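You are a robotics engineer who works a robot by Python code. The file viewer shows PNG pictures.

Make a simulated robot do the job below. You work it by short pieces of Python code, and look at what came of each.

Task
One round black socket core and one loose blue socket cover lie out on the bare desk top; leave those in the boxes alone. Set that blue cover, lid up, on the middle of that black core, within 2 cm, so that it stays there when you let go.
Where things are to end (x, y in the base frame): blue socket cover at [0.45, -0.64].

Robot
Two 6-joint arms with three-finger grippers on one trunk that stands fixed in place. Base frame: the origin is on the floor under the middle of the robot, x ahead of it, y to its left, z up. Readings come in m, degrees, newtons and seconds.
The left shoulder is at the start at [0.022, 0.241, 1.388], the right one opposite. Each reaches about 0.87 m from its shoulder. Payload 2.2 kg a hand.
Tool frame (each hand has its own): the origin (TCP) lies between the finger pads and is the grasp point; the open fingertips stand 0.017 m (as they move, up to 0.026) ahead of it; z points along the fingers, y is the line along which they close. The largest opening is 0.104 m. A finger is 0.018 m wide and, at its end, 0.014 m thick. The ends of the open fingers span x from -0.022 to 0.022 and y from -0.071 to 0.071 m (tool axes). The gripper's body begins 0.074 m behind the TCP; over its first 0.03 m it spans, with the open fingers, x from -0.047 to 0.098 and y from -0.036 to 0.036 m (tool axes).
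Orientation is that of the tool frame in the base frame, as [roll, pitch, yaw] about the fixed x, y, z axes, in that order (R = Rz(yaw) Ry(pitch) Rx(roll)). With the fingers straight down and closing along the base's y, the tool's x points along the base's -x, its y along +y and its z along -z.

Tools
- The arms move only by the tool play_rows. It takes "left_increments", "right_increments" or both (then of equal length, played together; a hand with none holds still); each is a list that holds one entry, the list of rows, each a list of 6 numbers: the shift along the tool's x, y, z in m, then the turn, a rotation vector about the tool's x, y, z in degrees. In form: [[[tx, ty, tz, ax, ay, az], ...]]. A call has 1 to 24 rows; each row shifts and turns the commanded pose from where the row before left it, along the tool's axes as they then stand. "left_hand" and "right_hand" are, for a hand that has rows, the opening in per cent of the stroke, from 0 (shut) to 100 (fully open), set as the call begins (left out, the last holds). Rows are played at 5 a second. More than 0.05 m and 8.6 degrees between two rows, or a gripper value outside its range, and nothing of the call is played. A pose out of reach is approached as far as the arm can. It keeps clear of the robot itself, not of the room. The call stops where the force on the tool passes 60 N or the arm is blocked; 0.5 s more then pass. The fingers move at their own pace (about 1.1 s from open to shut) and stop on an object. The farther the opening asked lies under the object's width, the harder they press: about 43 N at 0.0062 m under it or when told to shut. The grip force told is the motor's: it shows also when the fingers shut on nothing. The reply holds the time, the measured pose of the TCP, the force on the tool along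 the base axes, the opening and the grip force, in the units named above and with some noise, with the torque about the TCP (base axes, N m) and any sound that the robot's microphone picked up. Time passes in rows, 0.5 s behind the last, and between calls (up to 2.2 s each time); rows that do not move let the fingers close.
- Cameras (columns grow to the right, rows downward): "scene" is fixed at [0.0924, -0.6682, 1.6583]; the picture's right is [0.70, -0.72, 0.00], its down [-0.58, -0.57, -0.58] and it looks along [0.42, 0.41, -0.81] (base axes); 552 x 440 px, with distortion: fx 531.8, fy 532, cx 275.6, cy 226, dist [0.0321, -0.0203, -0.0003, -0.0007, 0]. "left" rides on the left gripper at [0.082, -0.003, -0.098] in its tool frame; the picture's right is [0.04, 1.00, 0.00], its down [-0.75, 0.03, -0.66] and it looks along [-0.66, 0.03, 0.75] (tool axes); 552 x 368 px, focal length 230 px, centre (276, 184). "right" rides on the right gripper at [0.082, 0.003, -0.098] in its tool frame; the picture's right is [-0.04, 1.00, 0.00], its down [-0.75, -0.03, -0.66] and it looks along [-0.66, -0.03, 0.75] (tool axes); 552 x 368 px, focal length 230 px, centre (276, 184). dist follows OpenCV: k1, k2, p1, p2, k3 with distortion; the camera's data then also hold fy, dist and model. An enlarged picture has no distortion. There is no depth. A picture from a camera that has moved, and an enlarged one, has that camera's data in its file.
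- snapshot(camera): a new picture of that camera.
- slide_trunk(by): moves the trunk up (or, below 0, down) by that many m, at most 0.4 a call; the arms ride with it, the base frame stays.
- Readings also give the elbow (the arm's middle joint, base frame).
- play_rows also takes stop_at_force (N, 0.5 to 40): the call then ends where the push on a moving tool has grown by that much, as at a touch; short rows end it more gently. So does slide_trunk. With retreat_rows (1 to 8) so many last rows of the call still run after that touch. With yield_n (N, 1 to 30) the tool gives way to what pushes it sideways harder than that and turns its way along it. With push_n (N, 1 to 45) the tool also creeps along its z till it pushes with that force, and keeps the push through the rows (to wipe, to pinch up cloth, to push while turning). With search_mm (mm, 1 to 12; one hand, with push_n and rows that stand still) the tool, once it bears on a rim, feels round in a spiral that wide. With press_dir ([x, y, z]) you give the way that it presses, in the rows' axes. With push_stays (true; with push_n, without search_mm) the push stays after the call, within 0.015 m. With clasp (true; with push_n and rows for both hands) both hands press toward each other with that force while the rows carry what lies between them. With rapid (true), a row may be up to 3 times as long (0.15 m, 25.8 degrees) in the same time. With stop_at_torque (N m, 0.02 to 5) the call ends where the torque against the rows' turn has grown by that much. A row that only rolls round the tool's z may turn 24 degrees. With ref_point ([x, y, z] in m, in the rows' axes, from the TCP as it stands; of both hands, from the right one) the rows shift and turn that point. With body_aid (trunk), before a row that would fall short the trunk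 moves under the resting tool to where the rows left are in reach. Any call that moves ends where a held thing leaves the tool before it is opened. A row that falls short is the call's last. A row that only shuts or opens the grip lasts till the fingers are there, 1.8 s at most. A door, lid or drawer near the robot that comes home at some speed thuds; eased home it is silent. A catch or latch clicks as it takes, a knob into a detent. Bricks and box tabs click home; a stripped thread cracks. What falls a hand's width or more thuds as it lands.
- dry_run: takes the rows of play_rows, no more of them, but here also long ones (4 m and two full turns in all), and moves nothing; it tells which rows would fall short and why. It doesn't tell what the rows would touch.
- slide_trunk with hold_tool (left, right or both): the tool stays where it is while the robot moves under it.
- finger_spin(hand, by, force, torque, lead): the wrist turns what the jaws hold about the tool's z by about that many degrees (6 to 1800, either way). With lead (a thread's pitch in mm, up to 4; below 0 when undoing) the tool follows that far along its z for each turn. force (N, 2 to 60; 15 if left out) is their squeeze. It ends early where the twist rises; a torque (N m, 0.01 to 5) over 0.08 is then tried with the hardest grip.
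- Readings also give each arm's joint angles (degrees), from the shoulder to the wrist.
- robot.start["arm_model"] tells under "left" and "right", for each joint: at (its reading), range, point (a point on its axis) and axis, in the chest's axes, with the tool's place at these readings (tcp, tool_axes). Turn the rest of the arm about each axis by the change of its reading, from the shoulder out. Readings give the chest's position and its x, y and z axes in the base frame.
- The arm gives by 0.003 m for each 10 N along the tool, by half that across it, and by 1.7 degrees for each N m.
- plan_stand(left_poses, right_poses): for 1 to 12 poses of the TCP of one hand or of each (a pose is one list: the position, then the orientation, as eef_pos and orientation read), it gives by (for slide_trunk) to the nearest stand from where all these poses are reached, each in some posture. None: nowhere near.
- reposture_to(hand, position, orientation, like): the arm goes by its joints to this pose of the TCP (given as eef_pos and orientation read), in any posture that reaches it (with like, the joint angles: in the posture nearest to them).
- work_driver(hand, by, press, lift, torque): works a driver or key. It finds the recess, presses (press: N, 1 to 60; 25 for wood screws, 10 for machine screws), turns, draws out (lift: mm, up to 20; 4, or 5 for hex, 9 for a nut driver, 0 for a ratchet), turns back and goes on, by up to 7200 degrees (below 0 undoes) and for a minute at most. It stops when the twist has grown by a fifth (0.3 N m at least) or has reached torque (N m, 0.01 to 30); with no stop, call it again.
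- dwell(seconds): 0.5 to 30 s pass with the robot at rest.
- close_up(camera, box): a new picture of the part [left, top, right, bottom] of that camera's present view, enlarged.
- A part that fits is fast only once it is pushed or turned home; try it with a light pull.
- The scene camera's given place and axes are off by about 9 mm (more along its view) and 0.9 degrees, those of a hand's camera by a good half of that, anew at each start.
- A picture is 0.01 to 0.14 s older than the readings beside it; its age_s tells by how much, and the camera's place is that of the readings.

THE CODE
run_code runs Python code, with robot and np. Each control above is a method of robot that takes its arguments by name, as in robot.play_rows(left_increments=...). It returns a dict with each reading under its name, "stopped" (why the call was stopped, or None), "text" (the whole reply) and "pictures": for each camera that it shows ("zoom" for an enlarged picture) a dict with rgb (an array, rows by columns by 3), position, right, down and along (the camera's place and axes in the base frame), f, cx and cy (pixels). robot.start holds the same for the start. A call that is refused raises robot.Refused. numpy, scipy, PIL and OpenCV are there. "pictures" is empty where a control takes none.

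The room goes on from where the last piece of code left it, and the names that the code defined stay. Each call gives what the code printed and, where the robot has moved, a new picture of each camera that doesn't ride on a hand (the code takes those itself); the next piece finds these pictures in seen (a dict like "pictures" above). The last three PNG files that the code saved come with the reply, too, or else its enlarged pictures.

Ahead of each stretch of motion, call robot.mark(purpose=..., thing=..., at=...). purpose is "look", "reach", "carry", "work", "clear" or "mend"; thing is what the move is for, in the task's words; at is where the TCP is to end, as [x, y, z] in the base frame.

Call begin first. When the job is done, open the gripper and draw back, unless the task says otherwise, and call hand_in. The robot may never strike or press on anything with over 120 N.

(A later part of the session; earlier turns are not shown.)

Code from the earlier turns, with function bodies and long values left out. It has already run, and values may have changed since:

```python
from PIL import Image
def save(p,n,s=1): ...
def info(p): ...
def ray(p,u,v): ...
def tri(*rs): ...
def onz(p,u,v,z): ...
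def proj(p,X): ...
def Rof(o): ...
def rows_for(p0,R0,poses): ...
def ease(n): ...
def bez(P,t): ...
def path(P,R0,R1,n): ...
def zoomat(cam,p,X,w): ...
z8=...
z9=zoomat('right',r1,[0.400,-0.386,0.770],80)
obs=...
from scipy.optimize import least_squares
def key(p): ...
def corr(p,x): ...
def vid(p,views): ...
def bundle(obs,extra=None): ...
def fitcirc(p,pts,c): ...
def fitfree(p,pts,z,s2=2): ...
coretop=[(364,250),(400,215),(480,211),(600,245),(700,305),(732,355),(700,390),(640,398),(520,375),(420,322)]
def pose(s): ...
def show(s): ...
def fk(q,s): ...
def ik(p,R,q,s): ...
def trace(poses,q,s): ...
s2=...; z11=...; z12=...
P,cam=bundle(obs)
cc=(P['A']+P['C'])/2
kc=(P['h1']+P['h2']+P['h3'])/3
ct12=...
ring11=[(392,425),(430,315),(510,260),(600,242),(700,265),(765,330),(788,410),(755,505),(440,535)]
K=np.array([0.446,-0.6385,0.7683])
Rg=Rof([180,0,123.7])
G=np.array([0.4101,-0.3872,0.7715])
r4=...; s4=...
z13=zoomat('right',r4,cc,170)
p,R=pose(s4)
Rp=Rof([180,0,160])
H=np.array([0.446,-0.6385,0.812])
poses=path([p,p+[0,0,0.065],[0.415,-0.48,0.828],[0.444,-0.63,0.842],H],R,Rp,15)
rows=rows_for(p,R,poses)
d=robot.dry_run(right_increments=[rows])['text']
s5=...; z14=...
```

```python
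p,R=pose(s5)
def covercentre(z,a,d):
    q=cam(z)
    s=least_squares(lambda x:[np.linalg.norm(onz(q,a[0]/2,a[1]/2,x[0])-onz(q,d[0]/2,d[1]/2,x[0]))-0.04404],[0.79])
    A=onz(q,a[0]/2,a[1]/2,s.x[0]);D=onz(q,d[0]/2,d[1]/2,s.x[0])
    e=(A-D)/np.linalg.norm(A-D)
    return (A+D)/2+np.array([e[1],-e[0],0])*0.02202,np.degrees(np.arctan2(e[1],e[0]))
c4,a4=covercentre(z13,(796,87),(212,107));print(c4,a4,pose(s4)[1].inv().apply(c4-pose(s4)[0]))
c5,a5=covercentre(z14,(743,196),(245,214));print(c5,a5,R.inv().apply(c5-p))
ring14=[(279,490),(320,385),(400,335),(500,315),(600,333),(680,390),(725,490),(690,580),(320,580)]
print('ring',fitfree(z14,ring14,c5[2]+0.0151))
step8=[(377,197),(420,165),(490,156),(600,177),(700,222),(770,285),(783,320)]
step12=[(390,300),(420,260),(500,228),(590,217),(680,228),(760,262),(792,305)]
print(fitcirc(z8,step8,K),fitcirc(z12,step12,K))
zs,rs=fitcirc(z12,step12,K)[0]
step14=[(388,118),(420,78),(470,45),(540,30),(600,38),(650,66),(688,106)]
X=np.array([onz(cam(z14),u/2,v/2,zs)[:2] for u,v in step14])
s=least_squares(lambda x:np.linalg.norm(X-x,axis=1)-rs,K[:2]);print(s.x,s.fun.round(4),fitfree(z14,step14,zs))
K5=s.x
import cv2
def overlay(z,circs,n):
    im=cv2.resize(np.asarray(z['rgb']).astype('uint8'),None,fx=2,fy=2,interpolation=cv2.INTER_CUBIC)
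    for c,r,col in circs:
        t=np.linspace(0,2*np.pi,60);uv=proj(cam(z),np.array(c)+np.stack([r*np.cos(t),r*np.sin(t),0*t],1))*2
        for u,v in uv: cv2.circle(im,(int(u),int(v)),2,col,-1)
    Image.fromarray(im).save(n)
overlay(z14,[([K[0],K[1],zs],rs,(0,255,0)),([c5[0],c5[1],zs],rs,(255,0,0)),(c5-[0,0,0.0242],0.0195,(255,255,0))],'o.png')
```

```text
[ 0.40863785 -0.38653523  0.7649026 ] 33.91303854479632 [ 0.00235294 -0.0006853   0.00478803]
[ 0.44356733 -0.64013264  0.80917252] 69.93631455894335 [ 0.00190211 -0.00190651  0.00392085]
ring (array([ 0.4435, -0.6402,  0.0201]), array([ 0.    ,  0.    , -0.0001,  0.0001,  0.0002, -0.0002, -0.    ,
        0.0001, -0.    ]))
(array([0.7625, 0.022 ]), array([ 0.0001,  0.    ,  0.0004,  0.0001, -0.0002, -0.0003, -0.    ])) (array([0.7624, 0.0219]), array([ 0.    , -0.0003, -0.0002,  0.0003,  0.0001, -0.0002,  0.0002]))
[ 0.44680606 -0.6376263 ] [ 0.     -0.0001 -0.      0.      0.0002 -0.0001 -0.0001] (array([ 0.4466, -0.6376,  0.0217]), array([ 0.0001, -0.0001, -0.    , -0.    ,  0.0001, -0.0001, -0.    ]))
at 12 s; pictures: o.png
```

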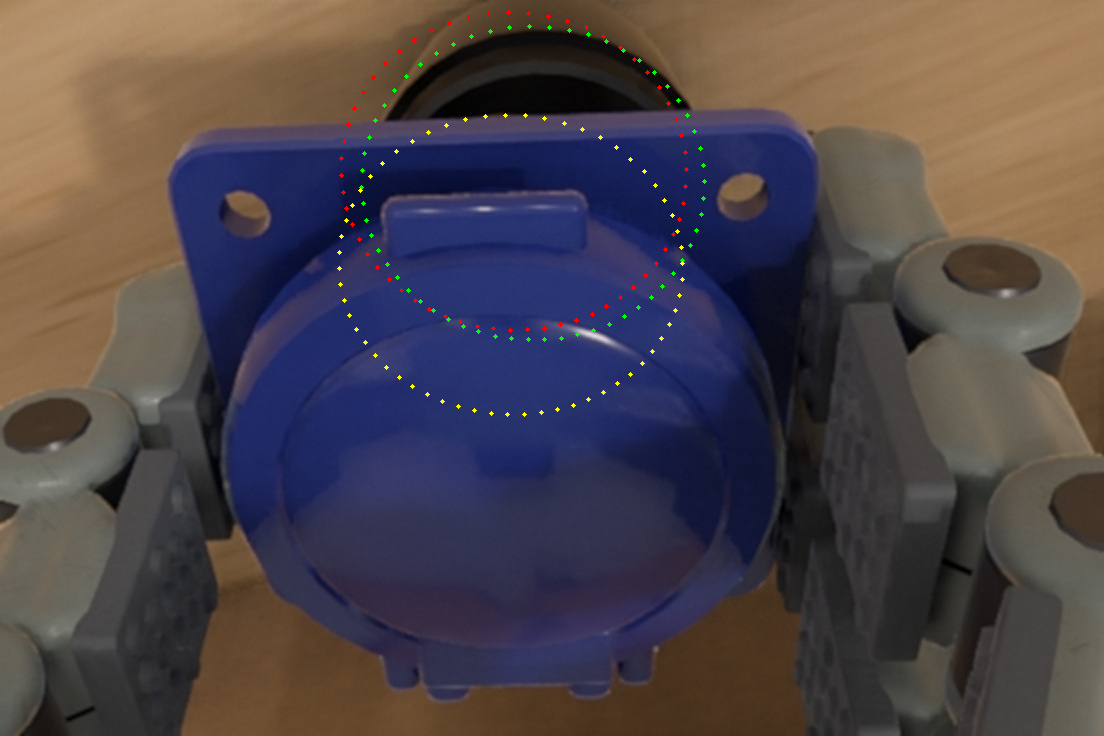

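```python
dx=np.array([0.0030,0.0023,0])
steps=[(0.5,0.003),(0.9,0.0065),(1,0.010),(1,0.012),(1,0.0135),(1,0.015),(1,0.0162),(1,0.0174),(1,0.0186),(1,0.0198),(1,0.021),(1,0.0222)]
poses=[(p+dx*a-[0,0,b],R) for a,b in steps]
robot.mark(purpose='carry',thing='blue socket cover',at=(p+dx-[0,0,0.016]).tolist())
s6=robot.play_rows(right_increments=[rows_for(p,R,poses)],stop_at_force=2.5);print(s6['text'])
r6=robot.snapshot(camera='right')['pictures']['right']
z16=robot.close_up(camera='right',box=[176,80,376,213])['pictures']['zoom'];save(z16,'z16.png',2)
z17=robot.close_up(camera='scene',box=[357,345,467,435])['pictures']['zoom'];save(z17,'z17.png',2)
```

```text
clock: 14.4
left_eef_pos: [0.502, 0.2407, 0.7791]
left_orientation: [-180.0, 0.0, -179.9]
left_force: [-0.3, 0.1, 0.0]
left_moment: [0.0, -0.04, -0.01]
left_width: 0.104
left_finger_force: 0.0
left_joint angles: [27.3, 0.0, 0.0, 91.7, -0.1, -115.3, 0.0]
left_elbow: [0.2028, 0.2411, 0.884]
right_eef_pos: [0.4495, -0.6357, 0.798]
right_orientation: [179.9, 0.1, 159.9]
right_force: [0.0, -0.2, -1.4]
right_moment: [0.0, 0.04, 0.0]
right_width: 0.0557
right_finger_force: 33.0
right_joint angles: [29.4, 49.6, 0.0, 61.9, 43.8, -96.1, -0.9]
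right_elbow: [0.1617, -0.4999, 1.0005]
right joints allow a turn about the tool's z of: [170.0, -170.0]
trunk travel left (down, up): [-0.38, 0.361]
chest position: [0.0166, -0.0004, 1.1882]
chest axes: [[0.9978, 0.0, -0.0659], [0.0, 1.0, 0.0001], [0.0659, -0.0001, 0.9978]]
stopped in row 8 (right hand): the force on the tool changed by as much as was asked; the commanded pose now lies on the row's line, as far along as the tool got
at 14 s; pictures: scene, z16.png, z17.png
```

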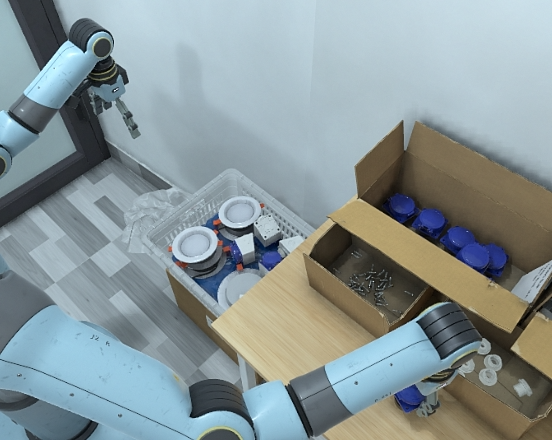

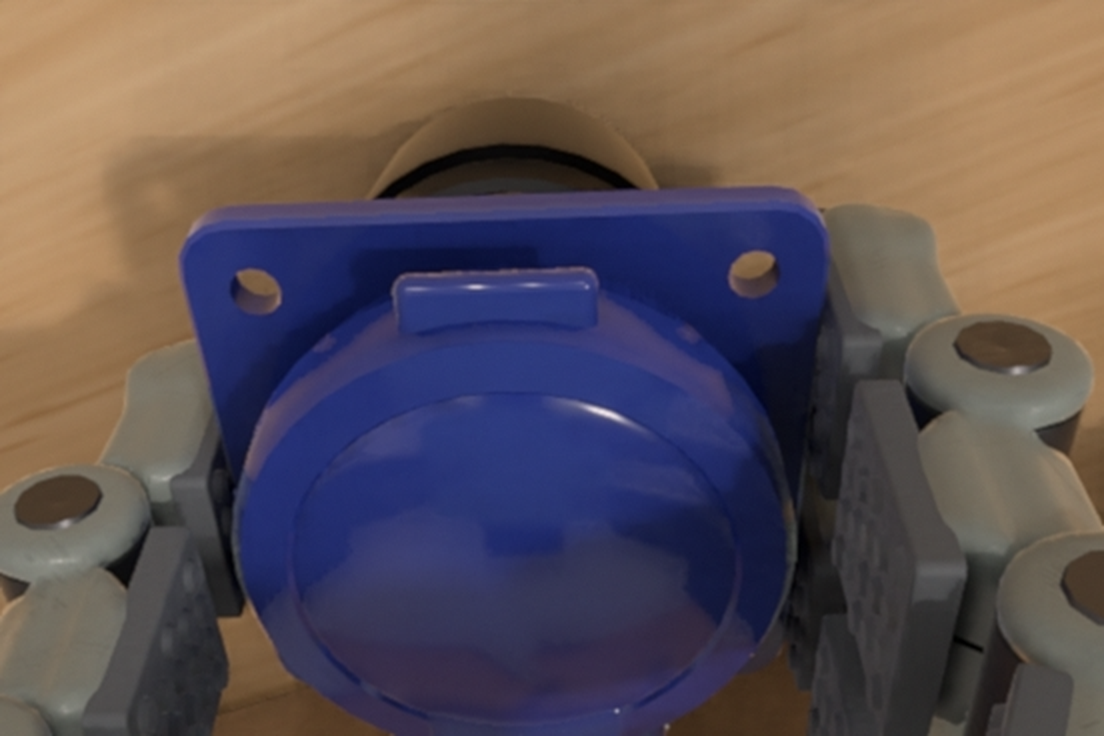

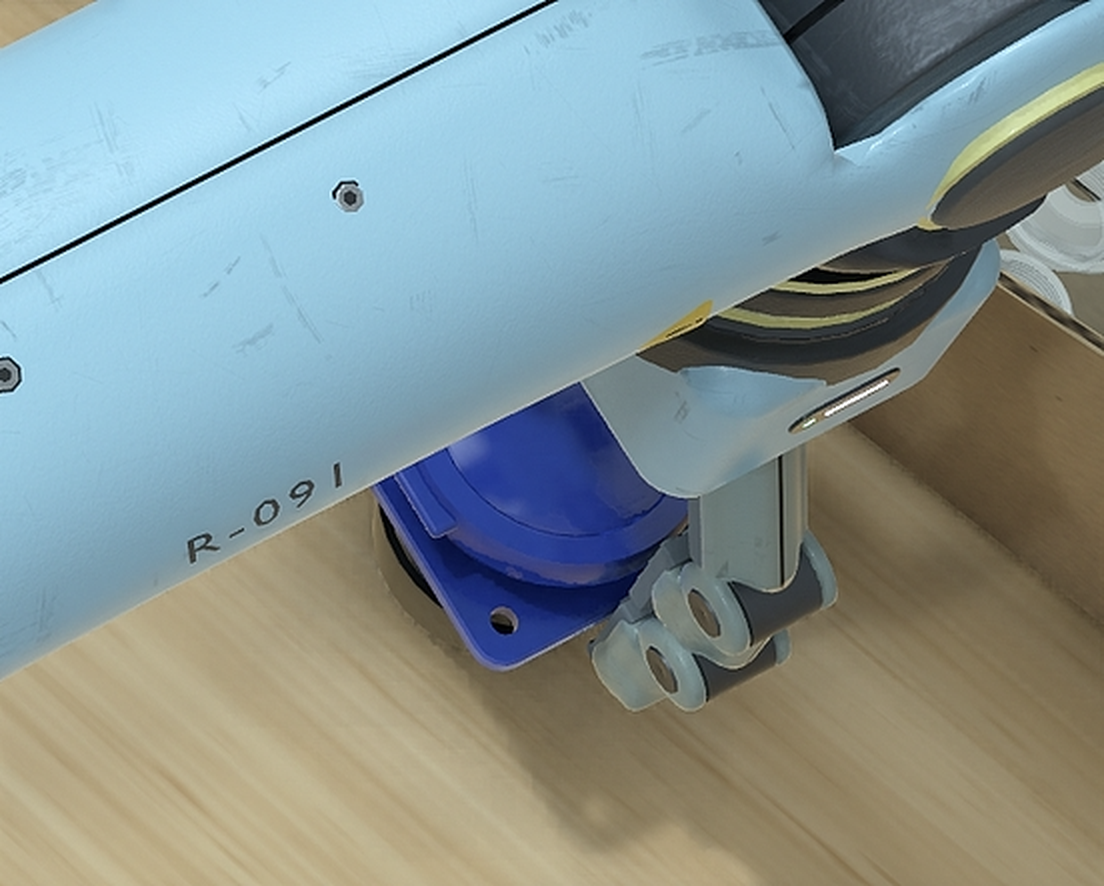

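```python
p,R=pose(s6)
c6,a6=covercentre(z16,(754,274),(256,291))
X=np.array([onz(cam(z16),u/2,v/2,zs)[:2] for u,v in [(377,197),(410,171),(460,150),(510,144),(560,150),(605,167),(638,188)]])
s=least_squares(lambda x:np.linalg.norm(X-x,axis=1)-rs,K[:2]);print(c6,s.x,s.fun.round(4))
off=np.linalg.norm(c6[:2]-s.x);print(off)
E=np.array([0.385,-0.565,0.915])
poses=path([p,p+[0,0,0.075],p+[0,0,0.115],E],R,R,10)
trace(poses,np.array(s6['right_joint angles']),s6)
rows=rows_for(p,R,poses)
d=robot.dry_run(right_increments=[rows])['text'];print(d)
if off<0.003:
    robot.mark(purpose='clear',thing='blue socket cover',at=p.tolist())
    s7=robot.play_rows(right_increments=[[[0]*6]],right_hand=80);show(s7)
    z18=robot.close_up(camera='right',box=[156,70,396,230])['pictures']['zoom'];save(z18,'z18.png',2)
    if 'every row' in d and s7['right_width']>0.078:
        robot.mark(purpose='clear',thing='blue socket cover',at=E.tolist())
        s8=robot.play_rows(right_increments=[rows]);show(s8)
        r8=robot.snapshot(camera='right')['pictures']['right']
        z19=zoomat('right',r8,[0.446,-0.638,0.78],130);save(z19,'z19.png',2)
        z20=robot.close_up(camera='scene',box=[357,345,467,435])['pictures']['zoom'];save(z20,'z20.png',2)
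```

```text
[ 0.44586018 -0.63617759  0.79424033] [ 0.44584169 -0.63722251] [-0.0001  0.      0.0001  0.     -0.     -0.      0.    ]
0.0010450855769021084
[ 0.449 -0.636  0.803] [ 30.  50.   0.  62.  44. -97.  -1.] 0.0 [ 0.16  -0.503  1.001]
[ 0.449 -0.636  0.819] [ 30.  51.   0.  64.  45. -98.   0.] 0.0 [ 0.159 -0.507  1.006]
[ 0.449 -0.635  0.84 ] [  30.   52.    0.   66.   46. -101.    1.] 0.0 [ 0.157 -0.513  1.013]
[ 0.447 -0.633  0.863] [  31.   54.    0.   69.   48. -103.    3.] 0.0 [ 0.154 -0.519  1.021]
[ 0.441 -0.627  0.884] [  30.   56.    0.   73.   51. -106.    6.] 0.0 [ 0.147 -0.527  1.028]
[ 0.431 -0.616  0.899] [  26.   59.    0.   79.   56. -106.   10.] 0.0 [ 0.132 -0.537  1.037]
[ 0.417 -0.6    0.909] [  21.   64.    0.   85.   63. -105.   16.] 0.0 [ 0.11  -0.549  1.052]
[ 0.402 -0.583  0.913] [  14.   70.    0.   92.   70. -101.   22.] 0.0 [ 0.088 -0.563  1.075]
[ 0.39  -0.57   0.915] [  7.  76.   0.  96.  77. -95.  26.] 0.0 [ 0.072 -0.575  1.106]
[ 0.385 -0.565  0.915] [  4.  79.   0.  98.  80. -91.  28.] 0.0 [ 0.067 -0.579  1.125]
every row is in reach
{'stopped': None, 'clock': 15.2, 'right_eef_pos': [0.4501, -0.6356, 0.7978], 'right_orientation': [179.8, 0.0, 160.4], 'right_force': [0.1, -0.9, -0.1], 'right_mean force': [0.15, 0.07, -0.06], 'right_moment': [0.03, -0.01, 0.0], 'right_width': 0.083, 'right_finger_force': 0.1, 'right_joint angles': [29.5, 49.5, 0.0, 61.7, 43.6, -96.1, -1.5], 'right_elbow': [0.1617, -0.4999, 1.0005], "right joints allow a turn about the tool's z of": [170.0, -170.0]}
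['chest position: [0.0166, -0.0004, 1.1882]', 'chest axes: [[0.9978, 0.0, -0.0659], [0.0, 1.0, 0.0002], [0.0659, -0.0002, 0.9978]]']
{'stopped': None, 'clock': 17.6, 'right_eef_pos': [0.3857, -0.5657, 0.9159], 'right_orientation': [-179.9, 0.0, 160.2], 'right_force': [-0.2, -0.4, 0.0], 'right_moment': [-0.01, -0.02, 0.02], 'right_width': 0.083, 'right_finger_force': 0.0, 'right_joint angles': [2.7, 80.8, 0.0, 98.1, 80.7, -90.2, 27.7], 'right_elbow': [0.0644, -0.5774, 1.1321], "right joints allow a turn about the tool's z of": [140.0, -200.0]}
['chest position: [0.0165, -0.0004, 1.1882]', 'chest axes: [[0.9978, 0.0001, -0.0658], [-0.0001, 1.0, 0.0001], [0.0658, -0.0001, 0.9978]]']
at 18 s; pictures: scene, z18.png, z19.png, z20.png
```

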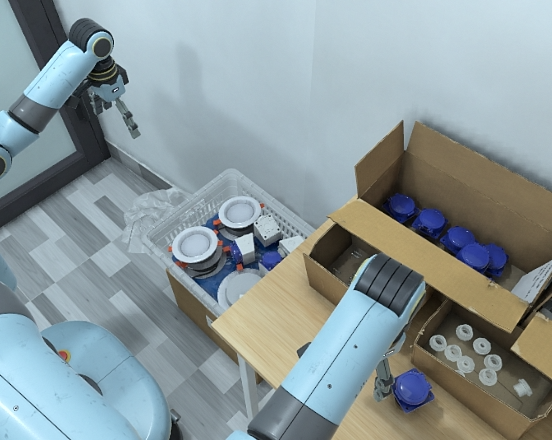

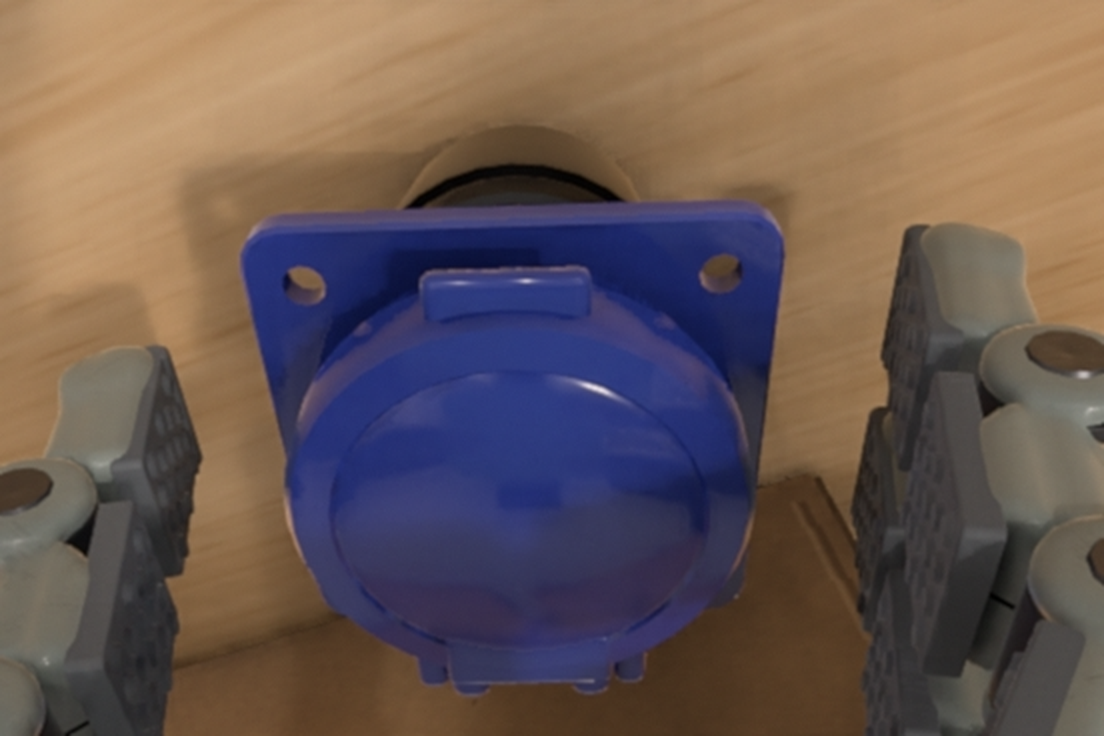

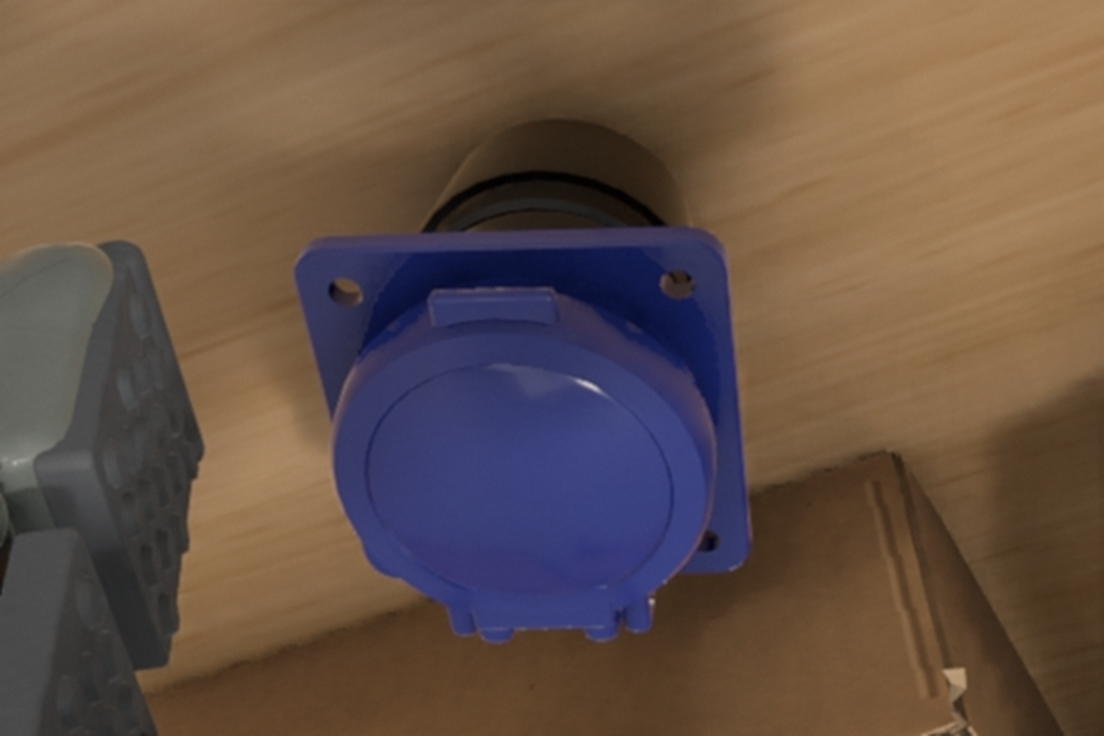

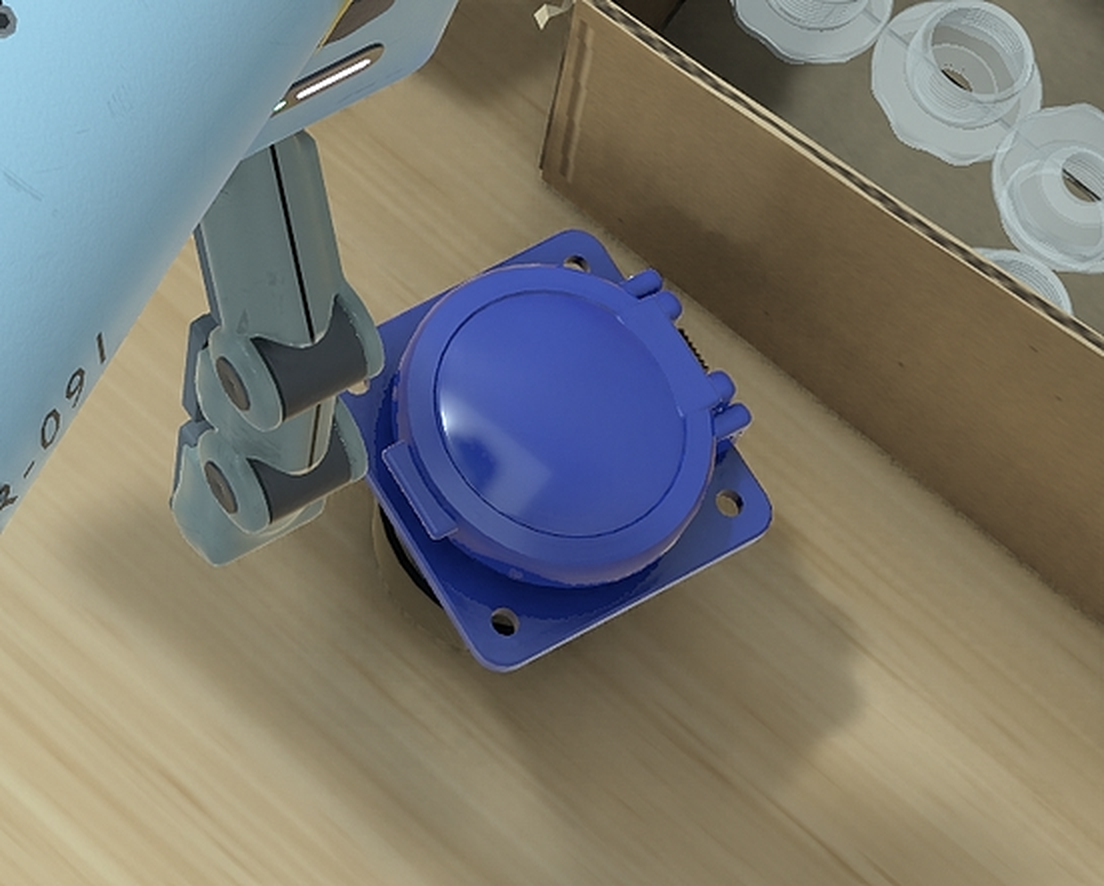

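```python
c8,a8=covercentre(z19,(677,284),(345,291))
X=np.array([onz(cam(z19),u/2,v/2,zs)[:2] for u,v in [(423,230),(450,197),(495,176),(540,171),(590,179),(635,200),(664,224)]])
s=least_squares(lambda x:np.linalg.norm(X-x,axis=1)-rs,K[:2]);print(c8,s.x,s.fun.round(4),np.linalg.norm(c8[:2]-s.x))
```

```text
[ 0.44722074 -0.63729947  0.79415871] [ 0.44728503 -0.63830462] [-0.0002  0.0002  0.0001 -0.     -0.0001 -0.      0.    ] 0.0010072063262799027
at 18 s; pictures: none, as the robot has not moved
```

Request:
hand_in()

```text
Handed in.
```

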